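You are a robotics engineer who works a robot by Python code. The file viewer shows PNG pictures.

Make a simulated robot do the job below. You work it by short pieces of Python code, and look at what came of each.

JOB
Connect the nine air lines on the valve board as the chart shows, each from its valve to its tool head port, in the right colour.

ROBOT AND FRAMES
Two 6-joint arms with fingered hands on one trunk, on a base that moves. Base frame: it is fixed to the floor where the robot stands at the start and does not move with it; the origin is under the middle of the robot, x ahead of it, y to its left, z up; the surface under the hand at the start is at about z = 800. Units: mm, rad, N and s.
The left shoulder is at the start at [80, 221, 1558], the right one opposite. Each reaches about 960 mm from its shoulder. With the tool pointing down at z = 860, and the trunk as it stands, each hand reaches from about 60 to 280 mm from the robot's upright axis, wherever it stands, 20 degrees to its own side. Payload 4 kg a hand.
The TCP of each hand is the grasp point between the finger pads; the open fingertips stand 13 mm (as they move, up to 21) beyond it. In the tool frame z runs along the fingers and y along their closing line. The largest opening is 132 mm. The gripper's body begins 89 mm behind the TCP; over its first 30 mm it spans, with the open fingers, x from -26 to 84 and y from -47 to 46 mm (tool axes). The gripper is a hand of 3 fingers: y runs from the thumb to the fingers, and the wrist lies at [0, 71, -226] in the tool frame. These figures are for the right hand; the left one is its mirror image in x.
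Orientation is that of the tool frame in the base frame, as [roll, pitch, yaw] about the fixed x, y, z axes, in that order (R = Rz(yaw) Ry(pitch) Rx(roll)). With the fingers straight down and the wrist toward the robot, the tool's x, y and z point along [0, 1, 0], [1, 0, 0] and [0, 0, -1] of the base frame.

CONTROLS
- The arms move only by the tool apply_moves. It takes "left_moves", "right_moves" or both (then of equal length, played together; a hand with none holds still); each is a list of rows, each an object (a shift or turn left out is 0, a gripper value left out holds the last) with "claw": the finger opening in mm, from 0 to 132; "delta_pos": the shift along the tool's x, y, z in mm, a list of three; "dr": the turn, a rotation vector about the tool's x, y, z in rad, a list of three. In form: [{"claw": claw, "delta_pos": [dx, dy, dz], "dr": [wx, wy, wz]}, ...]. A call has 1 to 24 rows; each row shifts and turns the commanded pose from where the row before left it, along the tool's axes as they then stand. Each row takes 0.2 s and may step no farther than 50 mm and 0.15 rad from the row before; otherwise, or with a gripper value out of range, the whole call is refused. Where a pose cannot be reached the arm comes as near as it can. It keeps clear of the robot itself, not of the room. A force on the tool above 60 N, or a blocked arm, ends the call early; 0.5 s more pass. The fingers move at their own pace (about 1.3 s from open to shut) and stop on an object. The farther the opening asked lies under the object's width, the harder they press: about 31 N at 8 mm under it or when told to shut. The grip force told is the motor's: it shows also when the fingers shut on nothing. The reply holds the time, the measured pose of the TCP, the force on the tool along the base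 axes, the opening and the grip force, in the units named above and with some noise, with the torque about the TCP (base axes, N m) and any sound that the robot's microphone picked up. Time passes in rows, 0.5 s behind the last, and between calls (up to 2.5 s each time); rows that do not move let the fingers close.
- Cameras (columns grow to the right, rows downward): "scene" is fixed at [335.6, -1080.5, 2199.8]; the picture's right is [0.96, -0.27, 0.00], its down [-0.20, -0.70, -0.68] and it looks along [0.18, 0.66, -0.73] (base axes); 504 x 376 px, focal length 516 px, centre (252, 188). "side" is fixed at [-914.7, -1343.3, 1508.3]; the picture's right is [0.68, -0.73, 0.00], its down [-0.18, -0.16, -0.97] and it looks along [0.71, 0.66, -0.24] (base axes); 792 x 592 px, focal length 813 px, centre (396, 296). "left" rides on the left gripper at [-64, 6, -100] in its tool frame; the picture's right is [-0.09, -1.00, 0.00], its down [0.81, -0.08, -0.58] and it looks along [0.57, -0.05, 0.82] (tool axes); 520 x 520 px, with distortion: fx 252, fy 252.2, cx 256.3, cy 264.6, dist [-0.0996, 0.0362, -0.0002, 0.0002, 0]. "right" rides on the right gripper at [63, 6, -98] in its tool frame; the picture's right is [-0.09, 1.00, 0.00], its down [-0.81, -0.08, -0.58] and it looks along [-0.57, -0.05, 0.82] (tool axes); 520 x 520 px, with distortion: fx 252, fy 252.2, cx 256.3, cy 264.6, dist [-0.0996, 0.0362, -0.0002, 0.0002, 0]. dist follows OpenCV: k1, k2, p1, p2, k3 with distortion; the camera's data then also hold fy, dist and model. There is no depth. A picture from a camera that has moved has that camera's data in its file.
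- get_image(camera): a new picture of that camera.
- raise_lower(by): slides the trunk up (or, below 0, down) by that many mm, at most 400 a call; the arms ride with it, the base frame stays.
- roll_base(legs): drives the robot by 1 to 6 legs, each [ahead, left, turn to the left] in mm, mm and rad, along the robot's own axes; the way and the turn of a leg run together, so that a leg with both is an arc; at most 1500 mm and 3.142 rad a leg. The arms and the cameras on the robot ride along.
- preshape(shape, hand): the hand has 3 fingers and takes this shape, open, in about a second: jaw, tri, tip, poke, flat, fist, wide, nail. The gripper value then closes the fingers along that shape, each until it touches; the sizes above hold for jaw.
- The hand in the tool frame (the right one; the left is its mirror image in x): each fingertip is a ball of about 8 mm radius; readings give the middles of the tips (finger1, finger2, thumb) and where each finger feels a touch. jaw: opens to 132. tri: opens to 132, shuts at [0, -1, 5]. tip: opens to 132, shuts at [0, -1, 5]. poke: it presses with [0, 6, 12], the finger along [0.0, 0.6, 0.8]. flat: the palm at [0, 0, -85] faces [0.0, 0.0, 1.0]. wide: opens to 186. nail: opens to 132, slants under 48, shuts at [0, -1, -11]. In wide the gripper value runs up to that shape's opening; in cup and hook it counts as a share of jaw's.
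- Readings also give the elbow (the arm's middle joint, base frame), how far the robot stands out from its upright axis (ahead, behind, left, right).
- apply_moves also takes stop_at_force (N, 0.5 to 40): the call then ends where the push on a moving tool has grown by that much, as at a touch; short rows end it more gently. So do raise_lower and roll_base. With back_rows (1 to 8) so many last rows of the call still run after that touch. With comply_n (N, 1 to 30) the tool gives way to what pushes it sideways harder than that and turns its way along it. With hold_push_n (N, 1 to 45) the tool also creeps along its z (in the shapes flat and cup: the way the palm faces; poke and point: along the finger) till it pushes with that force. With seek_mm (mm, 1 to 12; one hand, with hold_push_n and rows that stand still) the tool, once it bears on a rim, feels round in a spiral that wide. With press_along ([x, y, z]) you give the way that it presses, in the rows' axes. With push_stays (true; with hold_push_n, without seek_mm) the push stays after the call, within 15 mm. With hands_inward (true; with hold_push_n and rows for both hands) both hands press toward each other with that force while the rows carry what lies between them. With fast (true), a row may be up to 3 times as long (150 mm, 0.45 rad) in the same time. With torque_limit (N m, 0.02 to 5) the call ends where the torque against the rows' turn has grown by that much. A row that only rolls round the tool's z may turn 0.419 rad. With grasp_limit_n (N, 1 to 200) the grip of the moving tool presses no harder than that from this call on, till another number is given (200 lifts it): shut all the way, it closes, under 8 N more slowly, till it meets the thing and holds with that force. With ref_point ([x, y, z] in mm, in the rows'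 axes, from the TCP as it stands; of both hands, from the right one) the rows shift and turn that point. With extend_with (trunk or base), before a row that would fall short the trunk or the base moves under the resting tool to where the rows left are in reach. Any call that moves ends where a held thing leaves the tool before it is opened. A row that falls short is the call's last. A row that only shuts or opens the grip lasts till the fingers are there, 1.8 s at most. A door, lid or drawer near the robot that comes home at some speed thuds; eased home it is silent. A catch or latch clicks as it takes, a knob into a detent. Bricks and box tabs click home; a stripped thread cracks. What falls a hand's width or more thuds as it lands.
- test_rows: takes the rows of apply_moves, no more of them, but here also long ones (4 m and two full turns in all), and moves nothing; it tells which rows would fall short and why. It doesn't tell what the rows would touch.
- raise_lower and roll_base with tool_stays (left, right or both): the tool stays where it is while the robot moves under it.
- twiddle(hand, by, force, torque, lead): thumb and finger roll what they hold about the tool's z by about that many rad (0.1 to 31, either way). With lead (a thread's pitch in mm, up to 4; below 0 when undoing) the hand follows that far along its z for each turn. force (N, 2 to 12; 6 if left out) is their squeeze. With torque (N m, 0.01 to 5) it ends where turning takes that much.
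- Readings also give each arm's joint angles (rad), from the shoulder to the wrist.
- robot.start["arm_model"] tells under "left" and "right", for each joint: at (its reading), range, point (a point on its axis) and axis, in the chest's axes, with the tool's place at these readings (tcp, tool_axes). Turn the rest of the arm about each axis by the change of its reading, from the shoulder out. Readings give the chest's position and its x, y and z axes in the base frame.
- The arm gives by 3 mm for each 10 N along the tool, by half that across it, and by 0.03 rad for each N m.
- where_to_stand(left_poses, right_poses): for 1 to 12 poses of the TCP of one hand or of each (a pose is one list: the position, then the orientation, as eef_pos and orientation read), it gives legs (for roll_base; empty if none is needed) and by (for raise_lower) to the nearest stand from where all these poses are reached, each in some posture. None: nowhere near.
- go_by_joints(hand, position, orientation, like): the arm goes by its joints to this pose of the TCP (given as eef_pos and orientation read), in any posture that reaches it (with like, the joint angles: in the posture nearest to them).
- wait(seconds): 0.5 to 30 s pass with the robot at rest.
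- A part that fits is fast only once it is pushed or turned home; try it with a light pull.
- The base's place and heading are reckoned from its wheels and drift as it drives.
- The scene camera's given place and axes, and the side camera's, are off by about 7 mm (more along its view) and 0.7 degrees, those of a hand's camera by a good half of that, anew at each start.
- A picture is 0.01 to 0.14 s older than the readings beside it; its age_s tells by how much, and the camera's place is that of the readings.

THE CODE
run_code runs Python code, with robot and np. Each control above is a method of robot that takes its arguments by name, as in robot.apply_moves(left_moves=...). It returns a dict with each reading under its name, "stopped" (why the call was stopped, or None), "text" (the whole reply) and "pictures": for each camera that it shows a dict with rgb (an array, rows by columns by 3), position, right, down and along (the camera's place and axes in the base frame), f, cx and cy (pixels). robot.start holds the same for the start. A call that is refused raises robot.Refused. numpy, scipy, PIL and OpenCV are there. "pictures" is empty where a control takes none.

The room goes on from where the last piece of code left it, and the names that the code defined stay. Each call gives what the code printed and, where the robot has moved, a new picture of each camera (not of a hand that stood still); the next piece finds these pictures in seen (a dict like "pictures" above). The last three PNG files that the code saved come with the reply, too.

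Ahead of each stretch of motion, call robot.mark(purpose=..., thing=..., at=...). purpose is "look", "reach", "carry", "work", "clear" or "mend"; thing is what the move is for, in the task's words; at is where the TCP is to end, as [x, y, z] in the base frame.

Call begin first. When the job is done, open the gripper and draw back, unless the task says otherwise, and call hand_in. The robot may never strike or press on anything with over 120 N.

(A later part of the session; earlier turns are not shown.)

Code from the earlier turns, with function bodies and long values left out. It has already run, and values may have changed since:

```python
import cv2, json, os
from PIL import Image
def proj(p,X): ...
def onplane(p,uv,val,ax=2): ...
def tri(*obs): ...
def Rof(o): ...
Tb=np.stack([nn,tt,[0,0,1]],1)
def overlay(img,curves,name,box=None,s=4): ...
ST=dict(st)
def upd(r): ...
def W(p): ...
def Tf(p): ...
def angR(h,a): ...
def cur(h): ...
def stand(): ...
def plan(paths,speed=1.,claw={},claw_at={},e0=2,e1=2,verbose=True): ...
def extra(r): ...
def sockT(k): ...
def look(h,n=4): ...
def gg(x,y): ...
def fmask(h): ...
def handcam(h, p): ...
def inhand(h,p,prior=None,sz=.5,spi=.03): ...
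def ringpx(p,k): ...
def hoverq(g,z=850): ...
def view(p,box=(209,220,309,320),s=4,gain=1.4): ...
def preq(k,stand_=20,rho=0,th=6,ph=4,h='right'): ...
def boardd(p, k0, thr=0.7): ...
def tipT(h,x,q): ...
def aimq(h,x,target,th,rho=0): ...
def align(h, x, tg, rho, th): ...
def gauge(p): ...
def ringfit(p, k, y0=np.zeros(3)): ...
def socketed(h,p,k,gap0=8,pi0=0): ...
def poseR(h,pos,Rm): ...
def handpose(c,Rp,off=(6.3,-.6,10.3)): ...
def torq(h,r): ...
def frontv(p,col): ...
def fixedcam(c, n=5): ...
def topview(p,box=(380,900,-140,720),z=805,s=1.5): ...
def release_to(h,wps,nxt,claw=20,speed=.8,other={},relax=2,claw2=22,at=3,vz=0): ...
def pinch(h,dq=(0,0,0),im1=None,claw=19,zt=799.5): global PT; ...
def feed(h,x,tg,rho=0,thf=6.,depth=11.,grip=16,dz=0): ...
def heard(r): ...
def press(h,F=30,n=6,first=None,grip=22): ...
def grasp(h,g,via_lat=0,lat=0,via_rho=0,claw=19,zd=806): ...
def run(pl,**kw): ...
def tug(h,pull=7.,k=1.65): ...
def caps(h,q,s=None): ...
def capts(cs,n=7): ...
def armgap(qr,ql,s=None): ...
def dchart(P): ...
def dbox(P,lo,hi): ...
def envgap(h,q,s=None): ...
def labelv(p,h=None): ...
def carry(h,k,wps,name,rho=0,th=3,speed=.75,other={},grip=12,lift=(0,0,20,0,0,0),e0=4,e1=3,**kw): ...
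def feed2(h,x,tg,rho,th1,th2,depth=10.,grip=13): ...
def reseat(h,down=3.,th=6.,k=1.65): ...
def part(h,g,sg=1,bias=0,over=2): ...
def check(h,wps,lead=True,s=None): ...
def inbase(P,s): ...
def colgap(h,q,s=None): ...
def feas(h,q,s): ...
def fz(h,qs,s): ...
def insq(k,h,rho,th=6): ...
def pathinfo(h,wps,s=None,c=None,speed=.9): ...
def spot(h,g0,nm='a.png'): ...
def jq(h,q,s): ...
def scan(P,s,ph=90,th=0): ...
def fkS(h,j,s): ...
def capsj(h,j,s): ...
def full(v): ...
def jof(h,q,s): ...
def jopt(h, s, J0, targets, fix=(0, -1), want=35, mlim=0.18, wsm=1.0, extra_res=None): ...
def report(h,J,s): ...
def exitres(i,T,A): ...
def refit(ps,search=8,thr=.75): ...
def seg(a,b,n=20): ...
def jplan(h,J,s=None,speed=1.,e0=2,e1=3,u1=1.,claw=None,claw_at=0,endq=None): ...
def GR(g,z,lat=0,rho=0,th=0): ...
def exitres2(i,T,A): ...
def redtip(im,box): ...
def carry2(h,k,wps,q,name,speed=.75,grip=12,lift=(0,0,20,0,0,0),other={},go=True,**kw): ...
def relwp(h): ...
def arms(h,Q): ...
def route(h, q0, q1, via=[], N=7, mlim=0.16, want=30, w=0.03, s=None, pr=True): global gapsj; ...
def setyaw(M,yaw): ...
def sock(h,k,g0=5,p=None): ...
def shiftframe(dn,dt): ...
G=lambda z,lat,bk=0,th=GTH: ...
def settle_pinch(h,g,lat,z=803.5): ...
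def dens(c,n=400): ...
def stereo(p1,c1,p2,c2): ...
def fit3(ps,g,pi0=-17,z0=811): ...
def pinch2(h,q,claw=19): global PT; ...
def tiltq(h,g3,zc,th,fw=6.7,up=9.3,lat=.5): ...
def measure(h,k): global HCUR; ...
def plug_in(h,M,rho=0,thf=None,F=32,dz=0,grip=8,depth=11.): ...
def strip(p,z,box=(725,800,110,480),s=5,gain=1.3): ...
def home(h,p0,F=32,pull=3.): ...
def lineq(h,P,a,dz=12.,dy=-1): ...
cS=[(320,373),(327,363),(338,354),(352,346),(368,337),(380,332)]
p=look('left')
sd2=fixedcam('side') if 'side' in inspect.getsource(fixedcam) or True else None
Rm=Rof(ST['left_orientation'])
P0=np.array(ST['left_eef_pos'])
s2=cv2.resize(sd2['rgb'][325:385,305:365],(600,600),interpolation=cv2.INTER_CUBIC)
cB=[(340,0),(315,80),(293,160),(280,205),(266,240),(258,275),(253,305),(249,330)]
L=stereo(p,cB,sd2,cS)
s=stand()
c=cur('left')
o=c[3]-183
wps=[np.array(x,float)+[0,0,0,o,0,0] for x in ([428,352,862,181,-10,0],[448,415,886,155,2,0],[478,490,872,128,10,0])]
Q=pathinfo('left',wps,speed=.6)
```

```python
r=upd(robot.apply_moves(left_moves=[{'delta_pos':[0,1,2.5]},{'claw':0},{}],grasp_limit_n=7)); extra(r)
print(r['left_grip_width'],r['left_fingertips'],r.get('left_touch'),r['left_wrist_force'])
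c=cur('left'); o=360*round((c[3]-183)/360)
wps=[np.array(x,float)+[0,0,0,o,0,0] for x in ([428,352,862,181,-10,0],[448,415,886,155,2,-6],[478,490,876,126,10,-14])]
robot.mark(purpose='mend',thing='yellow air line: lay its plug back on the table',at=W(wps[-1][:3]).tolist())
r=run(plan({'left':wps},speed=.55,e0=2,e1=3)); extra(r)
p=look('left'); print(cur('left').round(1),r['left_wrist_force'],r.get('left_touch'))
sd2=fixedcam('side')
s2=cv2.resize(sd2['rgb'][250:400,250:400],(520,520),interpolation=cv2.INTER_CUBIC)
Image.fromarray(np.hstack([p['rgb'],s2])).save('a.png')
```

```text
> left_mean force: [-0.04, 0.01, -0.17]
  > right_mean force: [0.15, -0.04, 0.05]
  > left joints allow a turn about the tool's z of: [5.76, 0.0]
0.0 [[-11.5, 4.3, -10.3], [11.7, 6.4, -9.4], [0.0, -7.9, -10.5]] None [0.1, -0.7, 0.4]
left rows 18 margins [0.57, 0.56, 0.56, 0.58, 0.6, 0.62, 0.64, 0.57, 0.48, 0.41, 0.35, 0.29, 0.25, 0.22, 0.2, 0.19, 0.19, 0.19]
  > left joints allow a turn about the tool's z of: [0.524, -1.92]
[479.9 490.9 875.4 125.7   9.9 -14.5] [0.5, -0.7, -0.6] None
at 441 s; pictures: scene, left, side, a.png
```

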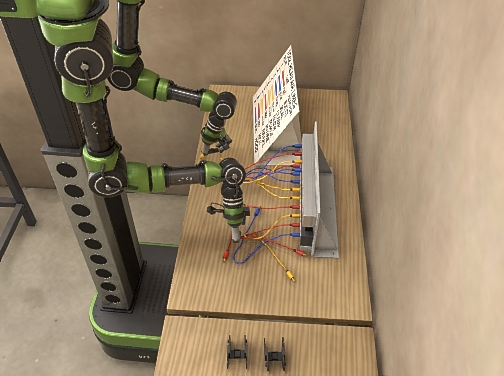

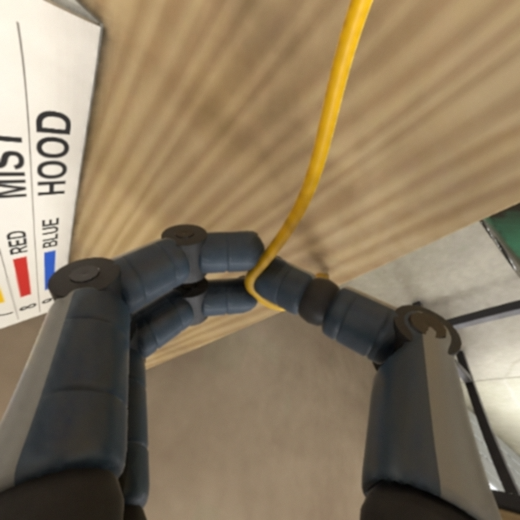

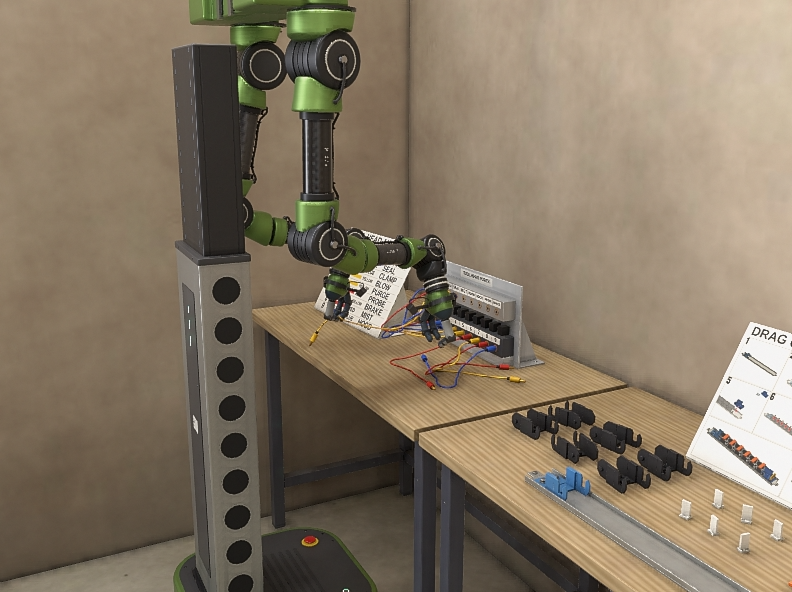

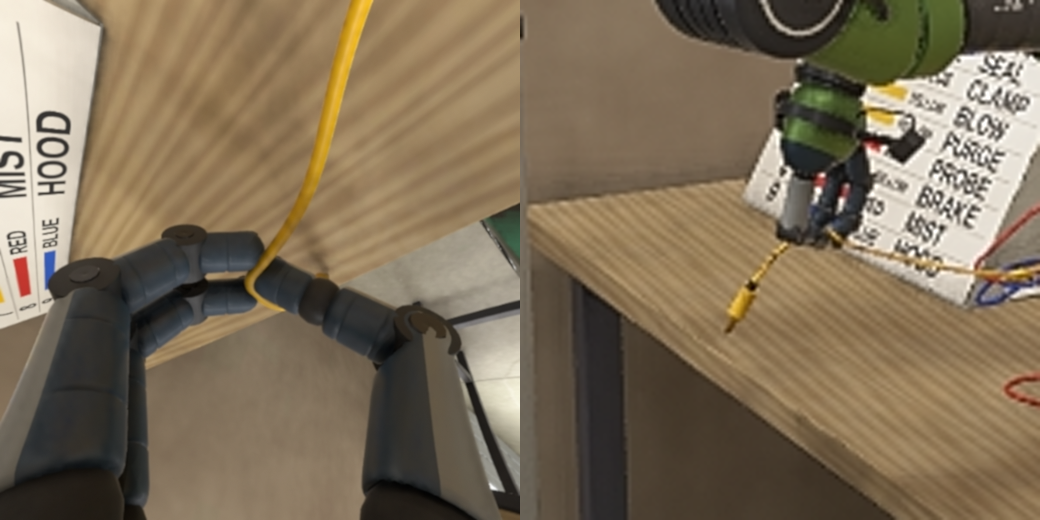

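```python
sc=fixedcam('scene')
a=cv2.resize(sc['rgb'][125:185,180:240],(600,600),interpolation=cv2.INTER_CUBIC)
b=cv2.resize(sd2['rgb'][300:360,295:355],(600,600),interpolation=cv2.INTER_CUBIC)
Image.fromarray(np.hstack([a,b])).save('a.png')
```

```text
at 441 s; pictures: a.png
```

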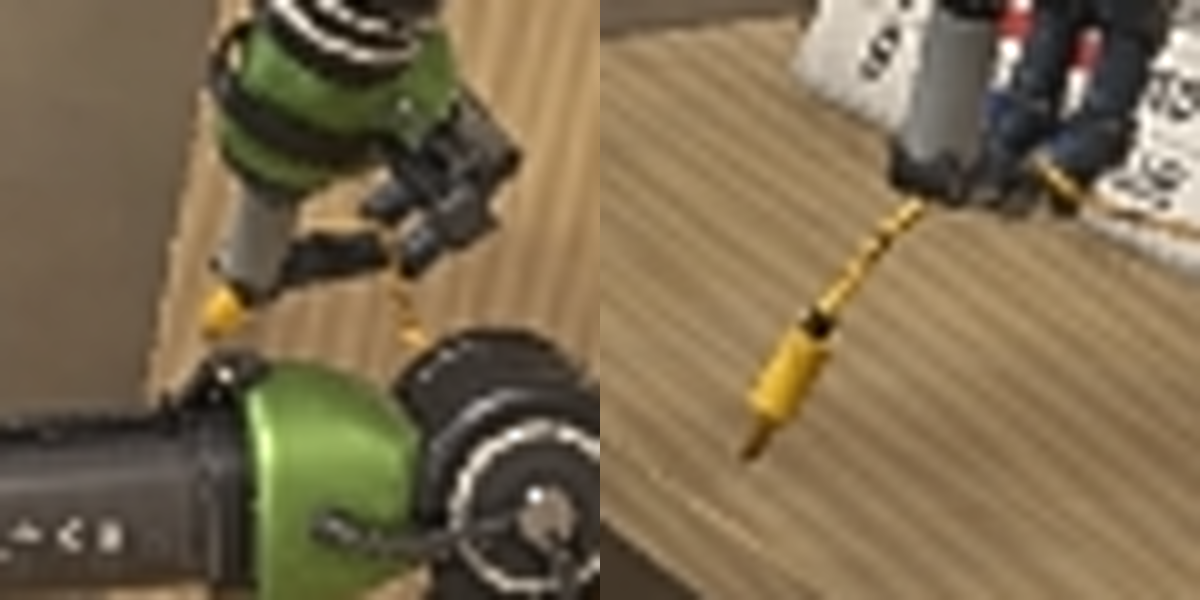

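```python
f=lambda x,y,x0,y0:(x0+x/10-.5,y0+y/10-.5)
X,e=tri((sc,f(225,310,180,125)),(sd2,f(790-600,378,295,300))); print(Tf(X).round(1),e)
X2,e=tri((sc,f(208,335,180,125)),(sd2,f(750-600,458,295,300))); print(Tf(X2).round(1),e)
Rm=Rof(ST['left_orientation']); P0=np.array(ST['left_eef_pos']); print(Rm.T@(X-P0),Rm.T@(X2-P0))
```

```text
[412.  499.  832.3] [0.5, 0.5]
[403.  509.9 807.1] [0.2, 0.2]
[ 40.421 -59.663  36.607] [ 50.208 -66.917  62.826]
at 441 s; pictures: none, as the robot has not moved
```

```python
wps=[np.array(x,float) for x in ([515,512,876,104,14,-14],[530,506,850,98,14,-12],[545,488,818,97,8,-6],[548,484,806,97,4,-2])]
Q=pathinfo('left',wps,speed=.5); print(arms('left',Q))
v=Rm.T@(X2-P0)
for q in Q[::2]: print(q.round(0),(q[:3]+angR('left',q[3:])@v).round(0))
```

```text
margin [0.19, 0.17, 0.15, 0.14, 0.13, 0.12, 0.12, 0.15, 0.17, 0.18, 0.18, 0.17, 0.17]
env [119, 115, 109, 103, 96, 89, 80, 63, 44, 31, 20, 15, 12]
col [66, 67, 69, 71, 74, 76, 80, 89, 103, 116, 130, 140, 145]
(189, 'wrist', 'wrist')
[482. 493. 875. 124.  10. -14.] [405. 514. 808.]
[491. 503. 876. 118.  12. -14.] [416. 534. 810.]
[504. 510. 876. 110.  14. -14.] [433. 553. 812.]
[520. 511. 872. 102.  14. -14.] [454. 563. 809.]
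[537. 499. 836.  97.  12. -10.] [472. 554. 775.]
[546. 486. 814.  97.   7.  -5.] [478. 536. 752.]
[548. 484. 806.  97.   4.  -2.] [477. 530. 745.]
at 441 s; pictures: none, as the robot has not moved
```

```python
wps=[np.array(x,float) for x in ([512,512,876,104,14,-14],[524,506,850,98,14,-13],[535,488,822,97,8,-9],[537,482,810,97,5,-7])]
Q=pathinfo('left',wps,speed=.5)
robot.mark(purpose='mend',thing='yellow air line: lay its plug back on the table',at=W(wps[-1][:3]).tolist())
r=run(plan({'left':wps},speed=.45,e0=2,e1=3,verbose=False)); extra(r)
p=look('left'); print(cur('left').round(1),r['left_wrist_force'],r.get('left_touch'))
sd2=fixedcam('side')
s2=cv2.resize(sd2['rgb'][270:400,280:410],(520,520),interpolation=cv2.INTER_CUBIC)
Image.fromarray(np.hstack([p['rgb'],s2])).save('a.png')
```

```text
margin [0.19, 0.17, 0.15, 0.14, 0.13, 0.12, 0.13, 0.17, 0.2, 0.21, 0.22, 0.22]
env [119, 115, 109, 103, 97, 91, 83, 67, 51, 40, 33, 30]
col [66, 67, 69, 71, 73, 75, 79, 86, 96, 105, 112, 116]
  > left joints allow a turn about the tool's z of: [3.142, -2.618]
[535.3 481.2 811.1  97.1   4.9  -6.6] [-0.3, 0.8, 0.8] None
at 444 s; pictures: scene, left, side, a.png
```

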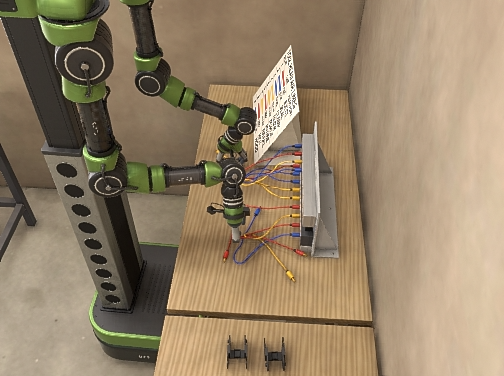

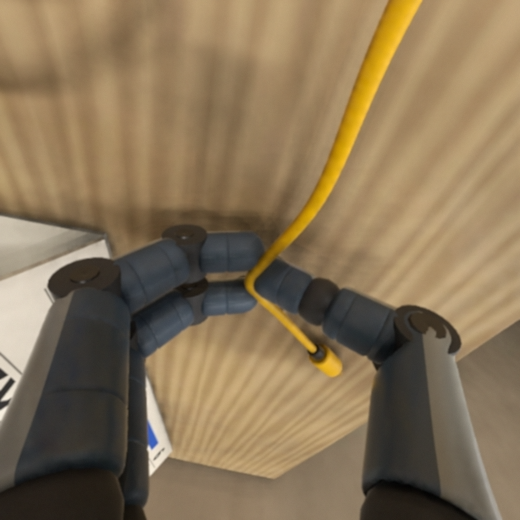

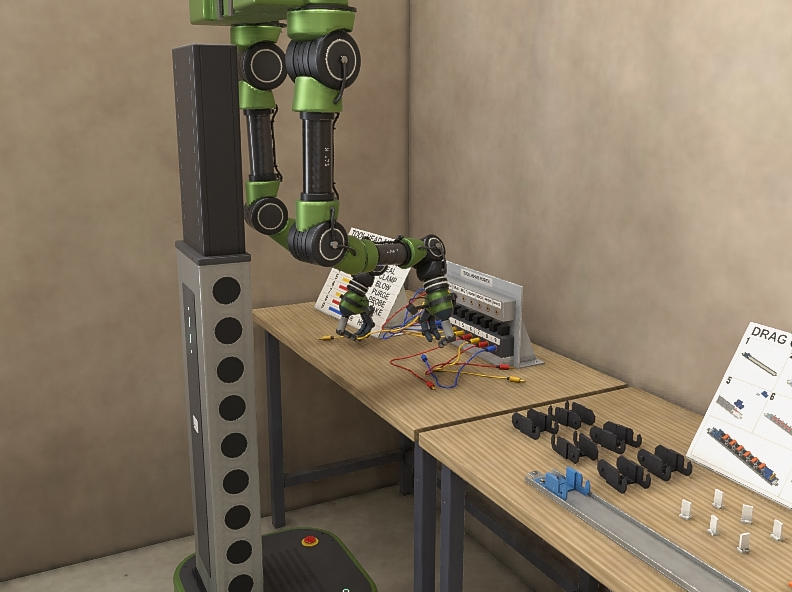

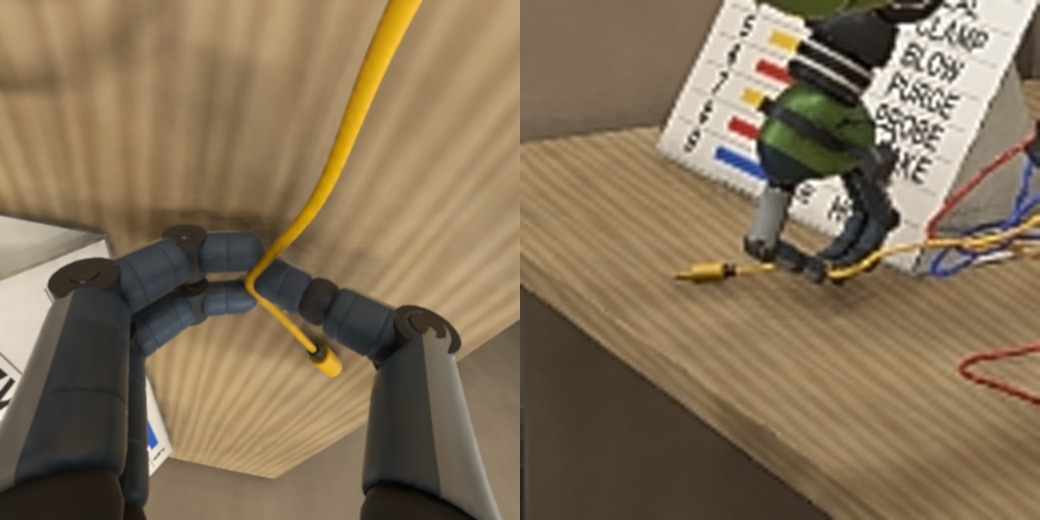

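```python
X=onplane(p,(325,360),807) if True else None
print(Tf(X).round(1))
robot.mark(purpose='clear',thing='yellow air line',at=W([530,490,845]).tolist())
r=upd(robot.apply_moves(left_moves=[{'claw':8},{'claw':22}])); extra(r)
p=look('left')
sd2=fixedcam('side')
s2=cv2.resize(sd2['rgb'][270:400,280:410],(520,520),interpolation=cv2.INTER_CUBIC)
Image.fromarray(np.hstack([p['rgb'],s2])).save('a.png')
```

```text
[473.7 553.6 807. ]
  > left_mean force: [0.11, -0.34, -0.08]
  > right_mean force: [-0.15, -0.11, -0.1]
  > left joints allow a turn about the tool's z of: [3.142, -2.618]
at 446 s; pictures: scene, left, side, a.png
```

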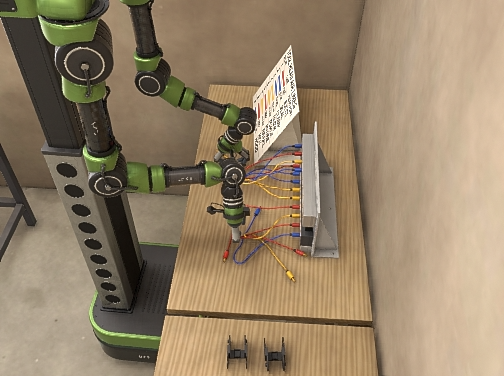

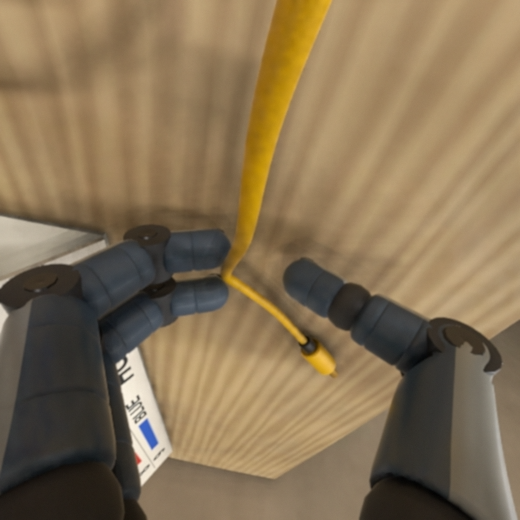

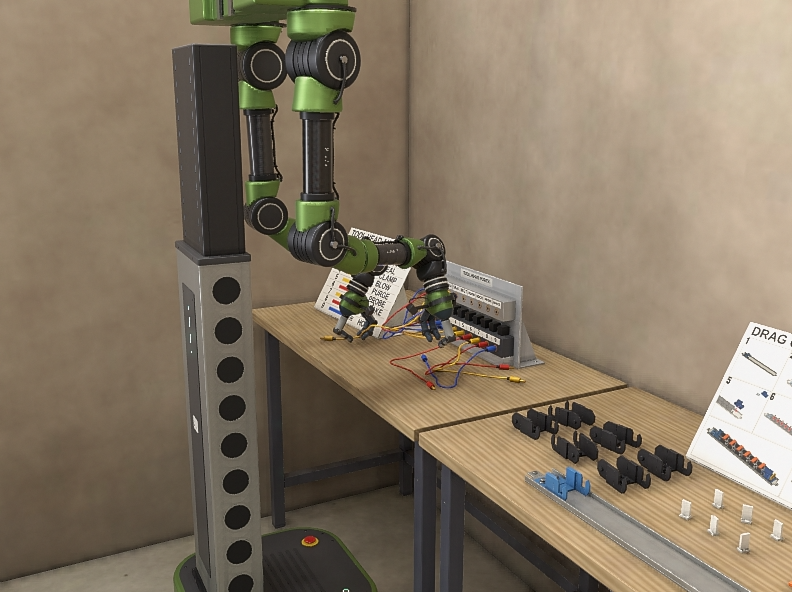

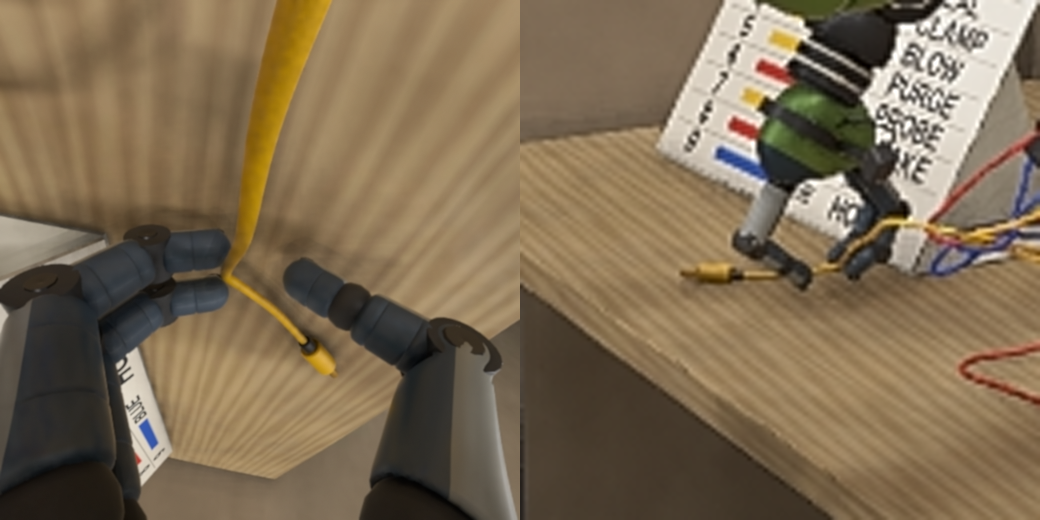

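```python
s=stand(); print(s)
for zc in (1576,1540,1515,1480):
    s2=(s[0],s[1],s[2],zc); print('chest',zc)
    for k in (14,15,16,17,18):
        try: sockT(k)
        except Exception as e: print(e); break
        print(' ',k,sockT(k).round(0),'R',[(rho,float(min(feas('right',insq(k,'right',rho),s2)[0],feas('right',preq(k,rho=rho),s2)[0])),feas('right',insq(k,'right',rho),s2)[1]) for rho in (-10,5,15,22)],'L',[(rho,float(min(feas('left',insq(k,'left',rho),s2)[0],feas('left',preq(k,rho=rho,h='left'),s2)[0]))) for rho in (-10,3,10)])
```

```text
(np.float64(183.83327590898753), np.float64(271.9885972912553), np.float64(-0.043003208010790994), np.float64(1577.0))
chest 1576
'int' object is not subscriptable
chest 1540
'int' object is not subscriptable
chest 1515
'int' object is not subscriptable
chest 1480
'int' object is not subscriptable
at 446 s; pictures: none, as the robot has not moved
```

```python
for zc in (1576,1540,1515,1480):
    s2=(s[0],s[1],s[2],zc); print('chest',zc)
    for k in ('u5','u6','u7','u8','u9'):
        print(' ',k,'R',[(rho,float(min(feas('right',insq(k,'right',rho),s2)[0],feas('right',preq(k,rho=rho),s2)[0])),feas('right',insq(k,'right',rho),s2)[1]) for rho in (-10,5,15,22)],'L',[(rho,float(min(feas('left',insq(k,'left',rho),s2)[0],feas('left',preq(k,rho=rho,h='left'),s2)[0]))) for rho in (-10,3,10)])
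```

```text
chest 1576
  u5 R [(-10, -1.0, -999), (5, 0.34, 5), (15, 0.4, 5), (22, 0.46, 4)] L [(-10, 0.35), (3, 0.26), (10, 0.23)]
  u6 R [(-10, 0.24, 5), (5, 0.34, 5), (15, 0.41, 5), (22, 0.46, 4)] L [(-10, 0.34), (3, 0.26), (10, 0.2)]
  u7 R [(-10, 0.27, 5), (5, 0.36, 5), (15, 0.42, 5), (22, 0.46, 4)] L [(-10, 0.34), (3, 0.17), (10, -1.0)]
  u8 R [(-10, 0.3, 5), (5, 0.38, 5), (15, 0.44, 5), (22, 0.48, 4)] L [(-10, 0.31), (3, -1.0), (10, -1.0)]
  u9 R [(-10, 0.34, 5), (5, 0.42, 5), (15, 0.47, 5), (22, 0.5, 4)] L [(-10, -1.0), (3, -1.0), (10, -1.0)]
chest 1540
  u5 R [(-10, 0.17, 5), (5, 0.24, 5), (15, 0.3, 5), (22, 0.35, 4)] L [(-10, 0.25), (3, 0.18), (10, 0.14)]
  u6 R [(-10, 0.17, 5), (5, 0.25, 5), (15, 0.31, 5), (22, 0.35, 4)] L [(-10, 0.24), (3, 0.16), (10, 0.13)]
  u7 R [(-10, 0.19, 5), (5, 0.27, 5), (15, 0.32, 5), (22, 0.36, 4)] L [(-10, 0.24), (3, 0.17), (10, 0.14)]
  u8 R [(-10, 0.22, 5), (5, 0.29, 5), (15, 0.34, 5), (22, 0.38, 4)] L [(-10, 0.25), (3, 0.14), (10, -1.0)]
  u9 R [(-10, 0.26, 5), (5, 0.33, 5), (15, 0.37, 5), (22, 0.4, 4)] L [(-10, 0.29), (3, -1.0), (10, -1.0)]
chest 1515
  u5 R [(-10, 0.11, 5), (5, 0.18, 5), (15, 0.23, 5), (22, 0.28, 4)] L [(-10, 0.19), (3, 0.12), (10, 0.09)]
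  u6 R [(-10, 0.12, 5), (5, 0.19, 5), (15, 0.24, 5), (22, 0.28, 4)] L [(-10, 0.17), (3, 0.1), (10, 0.07)]
  u7 R [(-10, 0.14, 5), (5, 0.21, 5), (15, 0.26, 5), (22, 0.29, 4)] L [(-10, 0.17), (3, 0.1), (10, 0.08)]
  u8 R [(-10, 0.17, 5), (5, 0.23, 5), (15, 0.28, 5), (22, 0.31, 4)] L [(-10, 0.18), (3, 0.12), (10, -0.03)]
  u9 R [(-10, 0.21, 5), (5, 0.27, 5), (15, 0.31, 5), (22, 0.33, 4)] L [(-10, 0.21), (3, -1.0), (10, -1.0)]
chest 1480
  u5 R [(-10, 0.03, 5), (5, 0.09, 5), (15, 0.14, 5), (22, 0.19, 4)] L [(-10, 0.1), (3, 0.04), (10, 0.02)]
  u6 R [(-10, 0.05, 5), (5, 0.1, 5), (15, 0.15, 5), (22, 0.19, 4)] L [(-10, 0.09), (3, 0.03), (10, -0.0)]
  u7 R [(-10, 0.07, 5), (5, 0.12, 5), (15, 0.17, 5), (22, 0.2, 4)] L [(-10, 0.08), (3, 0.02), (10, -0.0)]
  u8 R [(-10, 0.11, 5), (5, 0.15, 5), (15, 0.19, 5), (22, 0.22, 4)] L [(-10, 0.09), (3, 0.03), (10, 0.01)]
  u9 R [(-10, 0.15, 5), (5, 0.19, 5), (15, 0.22, 5), (22, 0.24, 4)] L [(-10, 0.11), (3, 0.07), (10, -1.0)]
at 446 s; pictures: none, as the robot has not moved
```

```python
pR=look('right')
Image.fromarray(cv2.resize(np.clip(pR['rgb']*1.15,0,255).astype(np.uint8),(1040,1040),interpolation=cv2.INTER_CUBIC)).save('a.png')
sc=fixedcam('scene',8); sd2=fixedcam('side',8)
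a=cv2.resize(sc['rgb'][130:300,190:330],(840,1020),interpolation=cv2.INTER_CUBIC)
Image.fromarray(a).save('b.png')
b=cv2.resize(sd2['rgb'][280:400,370:540],(1190,840),interpolation=cv2.INTER_CUBIC)
Image.fromarray(b).save('c.png')
```

```text
at 446 s; pictures: a.png, b.png, c.png
```

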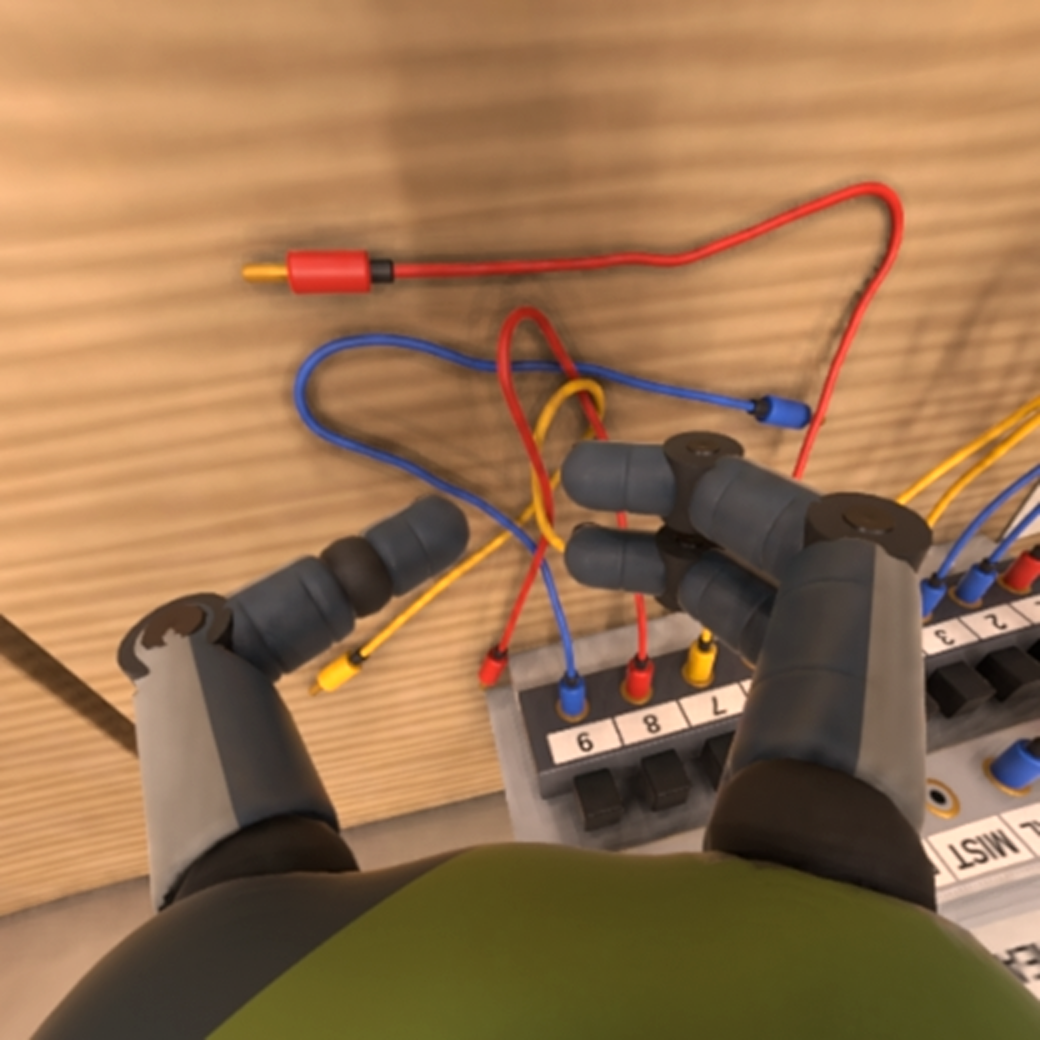

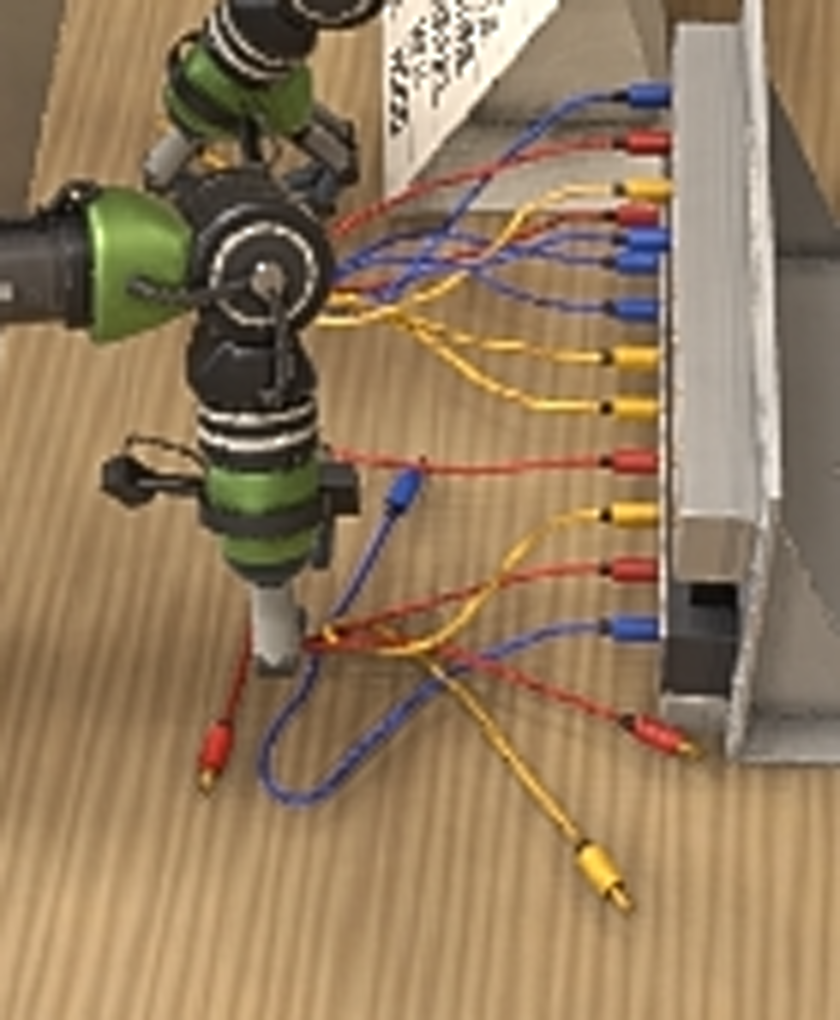

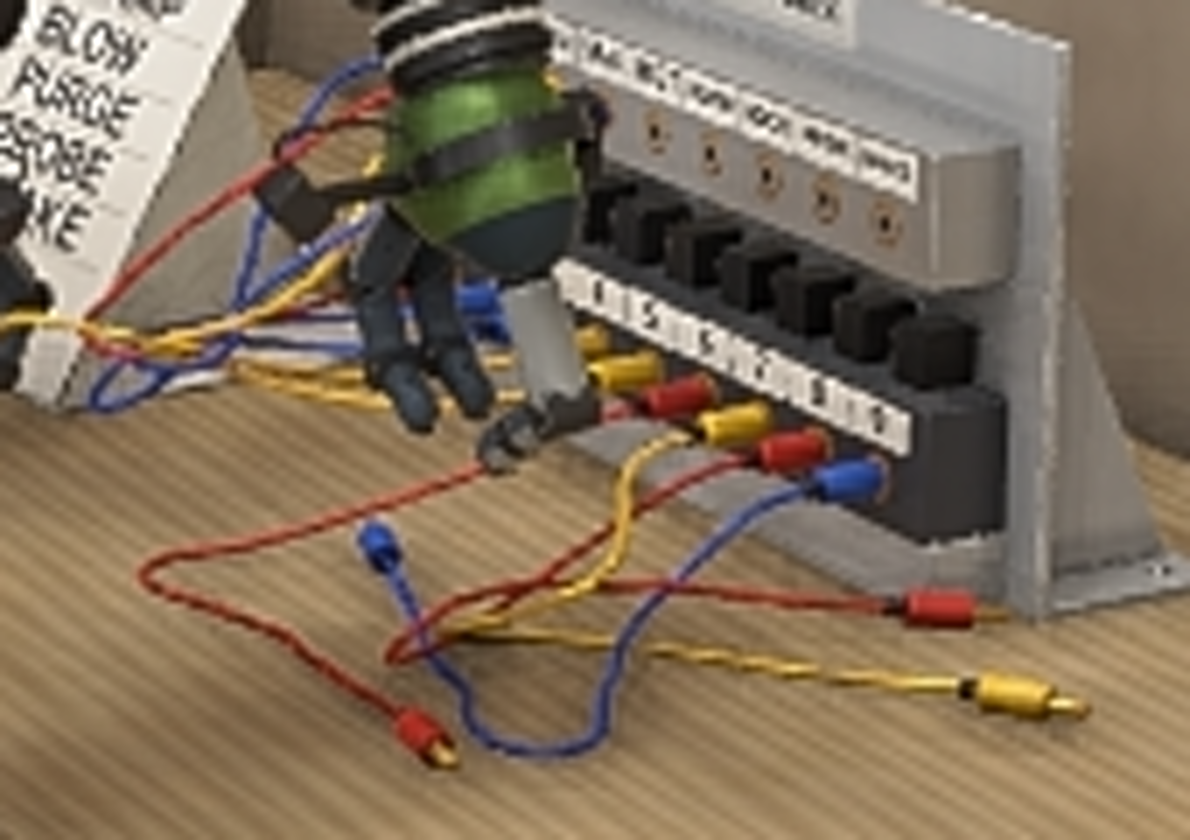

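```python
h2=lambda L:[(x/2-.25,y/2-.25) for x,y in L]
s7=lambda L:[(370+x/7-.43,280+y/7-.43) for x,y in L]
redR=h2([(503,370),(515,410),(535,455),(547,500),(546,540),(535,570),(520,605),(505,640)])
redS=s7([(420,625),(460,598),(520,585),(600,580),(700,590),(800,599),(890,606)])
bluR=h2([(570,672),(565,640),(557,605),(547,570),(530,545),(500,518),(450,490),(400,462)])
bluS=s7([(805,490),(770,502),(740,522),(700,558),(660,598),(630,635),(612,680),(603,730)])
yelR=h2([(525,517),(490,548),(450,578),(410,612),(370,648)])
yelS=s7([(520,632),(600,642),(700,655),(800,670),(950,686)])
RT=stereo(pR,redR,sd2,redS); BS=stereo(pR,bluR,sd2,bluS); YT=stereo(pR,yelR,sd2,yelS)
print(RT);print(BS);print(YT)
```

```text
[[576.6 118.7 831.6   0.1]
 [590.1 120.3 836.5   0.2]
 [611.1 126.1 835.9   0.3]
 [636.2 129.8 833.4   0.4]
 [660.7 128.4 830.9   0.2]
 [682.2 122.3 827.3   0.2]
 [711.3 112.9 822.2   0.2]
 [744.7 101.5 817.6   0.1]]
[[739.8 130.7 851.9   0. ]
 [720.4 130.8 844.6   0.3]
 [704.2 130.4 834.3   0.3]
 [688.2 129.  823.6   0.2]
 [674.3 122.9 817.9   0.2]
 [657.8 111.  812.1   0.1]
 [639.5  90.9 806.7   0.1]
 [624.4  71.9 798.3   0.2]]
[[666.1 124.  805.9   0.1]
 [680.  103.9 807.    0.2]
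 [692.9  80.2 808.7   0.2]
 [711.3  54.2 809.2   0.2]
 [730.7  25.9 811.3   0.2]]
at 446 s; pictures: none, as the robot has not moved
```

```python
s=stand()
for P in ([718,110.7,821.2],[726,108,820]):
  for a in ([-18,-8,32],[-18,0,32],[-18,6,32],[-18,6,26],[-18,12,26],[-18,12,20],[-10,8,26],[-25,8,26]):
    q=lineq('right',P,a); print(P,a,feas('right',q,s),envgap('right',q,s))
for zc in (1577,1515):
    print([(rho,feas('left',[484,540,850,135,4,rho],(s[0],s[1],s[2],zc))) for rho in (0,-8,-16)])
```

```text
[718, 110.7, 821.2] [-18, -8, 32] (np.float64(0.09), 29, 188) (29, 'wrist', 'blocks')
[718, 110.7, 821.2] [-18, 0, 32] (np.float64(0.39), 35, 182) (35, 'f', 'blocks')
[718, 110.7, 821.2] [-18, 6, 32] (np.float64(0.51), 39, 178) (39, 'f', 'blocks')
[718, 110.7, 821.2] [-18, 6, 26] (np.float64(0.49), 37, 178) (37, 'f', 'blocks')
[718, 110.7, 821.2] [-18, 12, 26] (np.float64(0.57), 40, 174) (40, 'f', 'blocks')
[718, 110.7, 821.2] [-18, 12, 20] (np.float64(0.53), 38, 175) (38, 'f', 'blocks')
[718, 110.7, 821.2] [-10, 8, 26] (np.float64(0.5), 42, 177) (42, 'f', 'blocks')
[718, 110.7, 821.2] [-25, 8, 26] (np.float64(0.52), 34, 176) (34, 'f', 'blocks')
[726, 108, 820] [-18, -8, 32] (-1, -999, -999) (-999, 'ik', '')
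[726, 108, 820] [-18, 0, 32] (np.float64(0.32), 27, 184) (27, 'f', 'blocks')
[726, 108, 820] [-18, 6, 32] (np.float64(0.45), 31, 180) (31, 'f', 'blocks')
[726, 108, 820] [-18, 6, 26] (np.float64(0.43), 29, 180) (29, 'f', 'blocks')
[726, 108, 820] [-18, 12, 26] (np.float64(0.52), 32, 176) (32, 'f', 'blocks')
[726, 108, 820] [-18, 12, 20] (np.float64(0.48), 30, 176) (30, 'f', 'blocks')
[726, 108, 820] [-10, 8, 26] (np.float64(0.45), 34, 179) (34, 'f', 'blocks')
[726, 108, 820] [-25, 8, 26] (np.float64(0.47), 26, 178) (26, 'f', 'blocks')
[(0, (np.float64(0.05), 91, 93)), (-8, (np.float64(0.18), 100, 66)), (-16, (np.float64(0.32), 104, 46))]
[(0, (np.float64(-0.12), 91, 77)), (-8, (np.float64(0.0), 100, 52)), (-16, (np.float64(0.15), 104, 36))]
at 446 s; pictures: none, as the robot has not moved
```

```python
qR=lineq('right',[724,108.6,820.3],[-18,0,29])
wR=[np.array([660,106,885,-9,4,21.]),qR+[-5,-6,46,0,0,0]]
wL=[np.array([537,484,840,100,5,-10.]),np.array([510,515,858,118,4,-14.]),np.array([486,538,856,134,4,-16.])]
pathinfo('right',wR,speed=.6); pathinfo('left',wL,speed=.6)
robot.mark(purpose='reach',thing='red air line from valve 8, whose plug lies on the base plate',at=W(qR[:3]).tolist())
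r=run(plan({'right':wR,'left':wL},speed=.55,e0=2,e1=3,claw={'right':13},claw_at={'right':2},verbose=False)); extra(r)
pB=look('right'); print(cur('right').round(1),cur('left').round(1))
Image.fromarray(overlay(np.clip(pB['rgb']*1.2,0,255).astype(np.uint8),[(proj(pB,np.array([W(x[:3]) for x in RT[3:]])),(0,255,0)),(proj(pB,np.array([W(x[:3]) for x in BS[:6]])),(0,255,255))],None,(130,130,390,390),4)).save('a.png')
```

```text
margin [0.48, 0.49, 0.5, 0.52, 0.55, 0.6, 0.64, 0.67]
env [175, 158, 131, 105, 80, 55, 40, 33]
col [103, 111, 127, 147, 167, 173, 176, 178]
margin [0.2, 0.18, 0.18, 0.19, 0.2, 0.22, 0.24, 0.26, 0.28, 0.29, 0.3]
env [36, 46, 56, 65, 74, 82, 88, 94, 99, 103, 105]
col [110, 101, 91, 83, 75, 68, 62, 57, 51, 48, 46]
  > left joints allow a turn about the tool's z of: [3.84, -0.524]
  > right joints allow a turn about the tool's z of: [1.396, -1.571]
[720.2 107.7 857.  -17.8   0.   28.8] [487.3 537.1 855.8 134.1   3.9 -16.3]
at 448 s; pictures: scene, right, left, side, a.png
```

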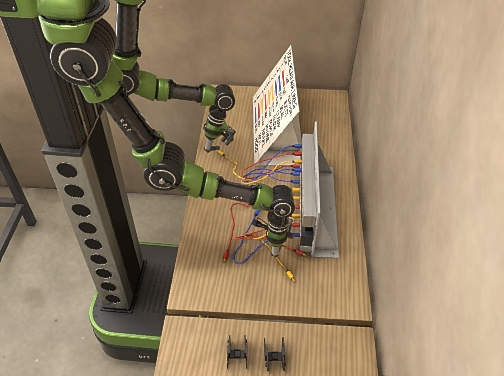

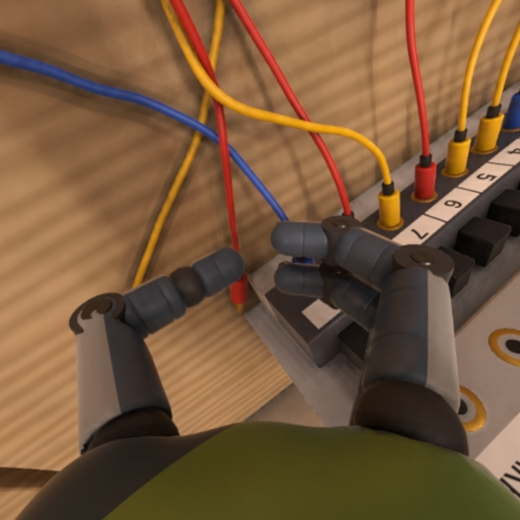

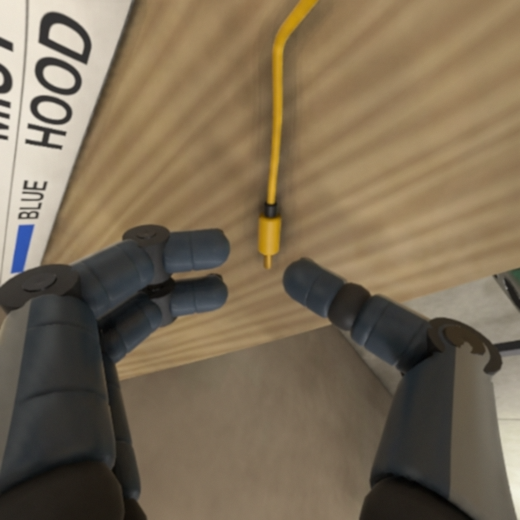

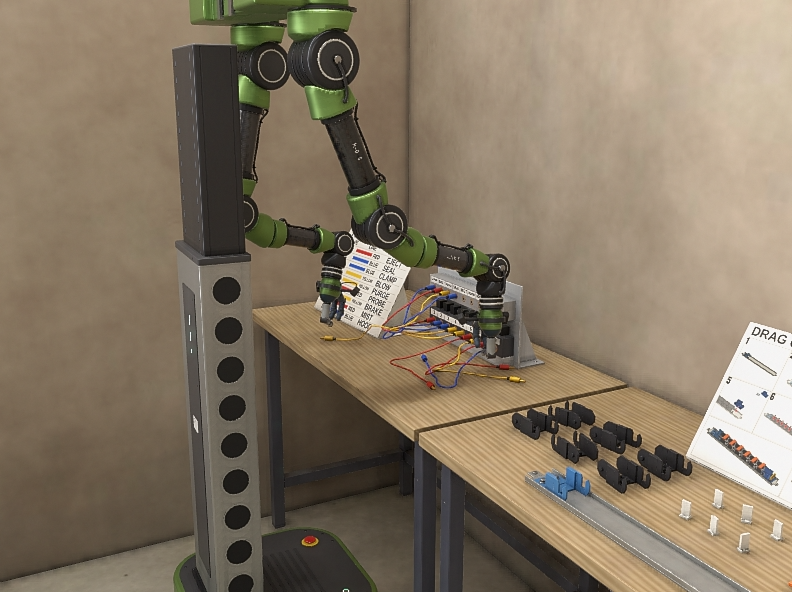

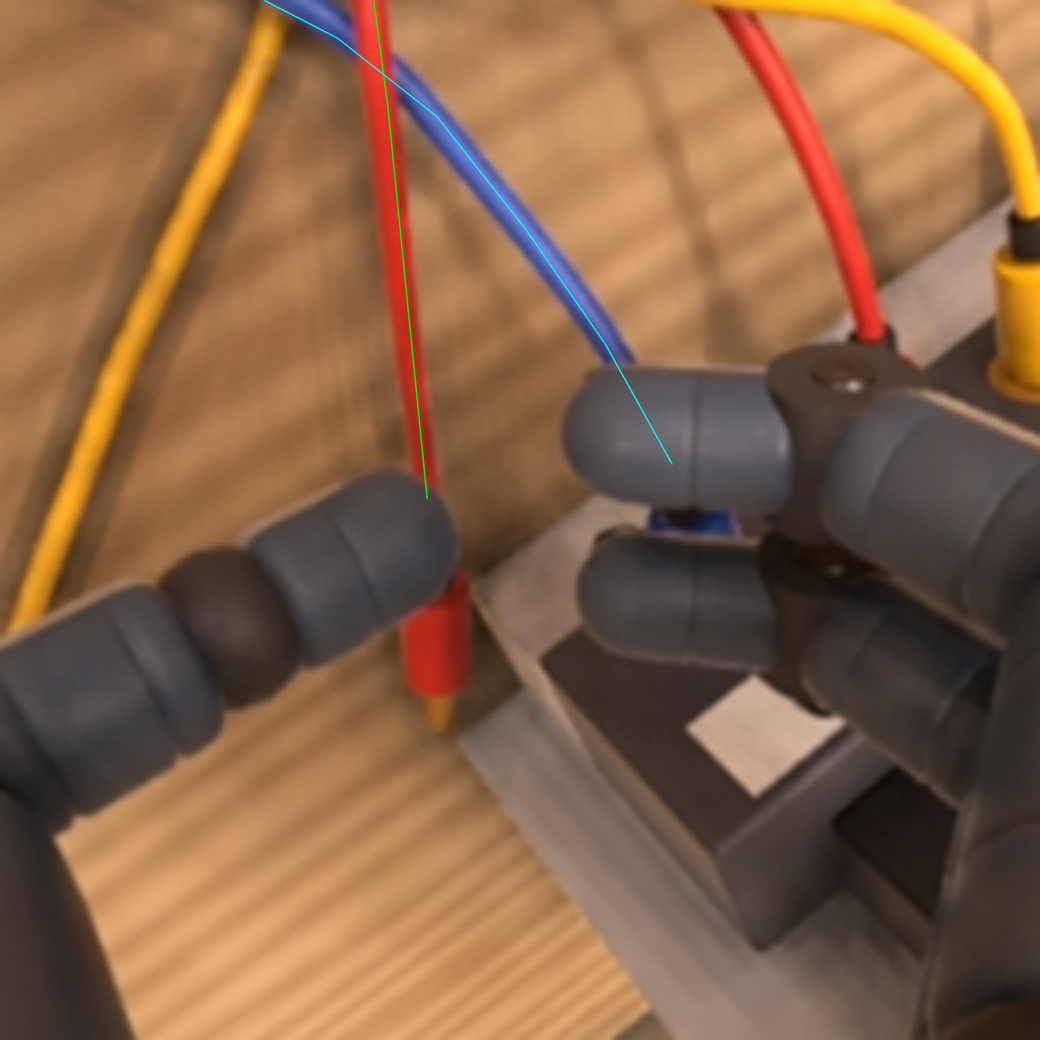

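```python
ax=angR('right',qR[3:])[:,2]
w=[np.r_[qR[:3]-22*ax,qR[3:]],np.r_[qR[:3]+1.0*ax,qR[3:]]]
r=run(plan({'right':w},speed=.4,e0=1,e1=2,verbose=False),stop_at_force=7); extra(r)
pB2=look('right'); print(cur('right').round(1),Tb.T@np.array(r['right_wrist_force']),r.get('right_touch'),r['right_fingertips'])
sd2=fixedcam('side')
Image.fromarray(np.hstack([cv2.resize(np.clip(pB2['rgb'][160:360,160:360]*1.3,0,255).astype(np.uint8),(600,600),interpolation=cv2.INTER_CUBIC),cv2.resize(sd2['rgb'][330:390,460:520],(600,600),interpolation=cv2.INTER_CUBIC)])).save('a.png')
```

```text
>> ["stopped in row 5 (right hand): the force on the tool changed by as much as was asked; the commanded pose now lies on the row's line, as far along as the tool got"]
  > right_touch: [-, [-9.9, 40.3, -11.7], -]
  > right joints allow a turn about the tool's z of: [0.524, -1.222]
  > stopped in row 5 (right hand): the force on the tool changed by as much as was asked; the commanded pose now lies on the row's line, as far along as the tool got
[727.3 107.3 818.5 -18.4  -0.2  29.4] [-0.695 -3.517 -0.5  ] [None, [-9.9, 40.3, -11.7], None] [[12.4, 14.8, -11.5], [-12.6, 11.7, -11.7], [-0.1, -15.6, -11.6]]
at 451 s; pictures: scene, right, side, a.png
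```

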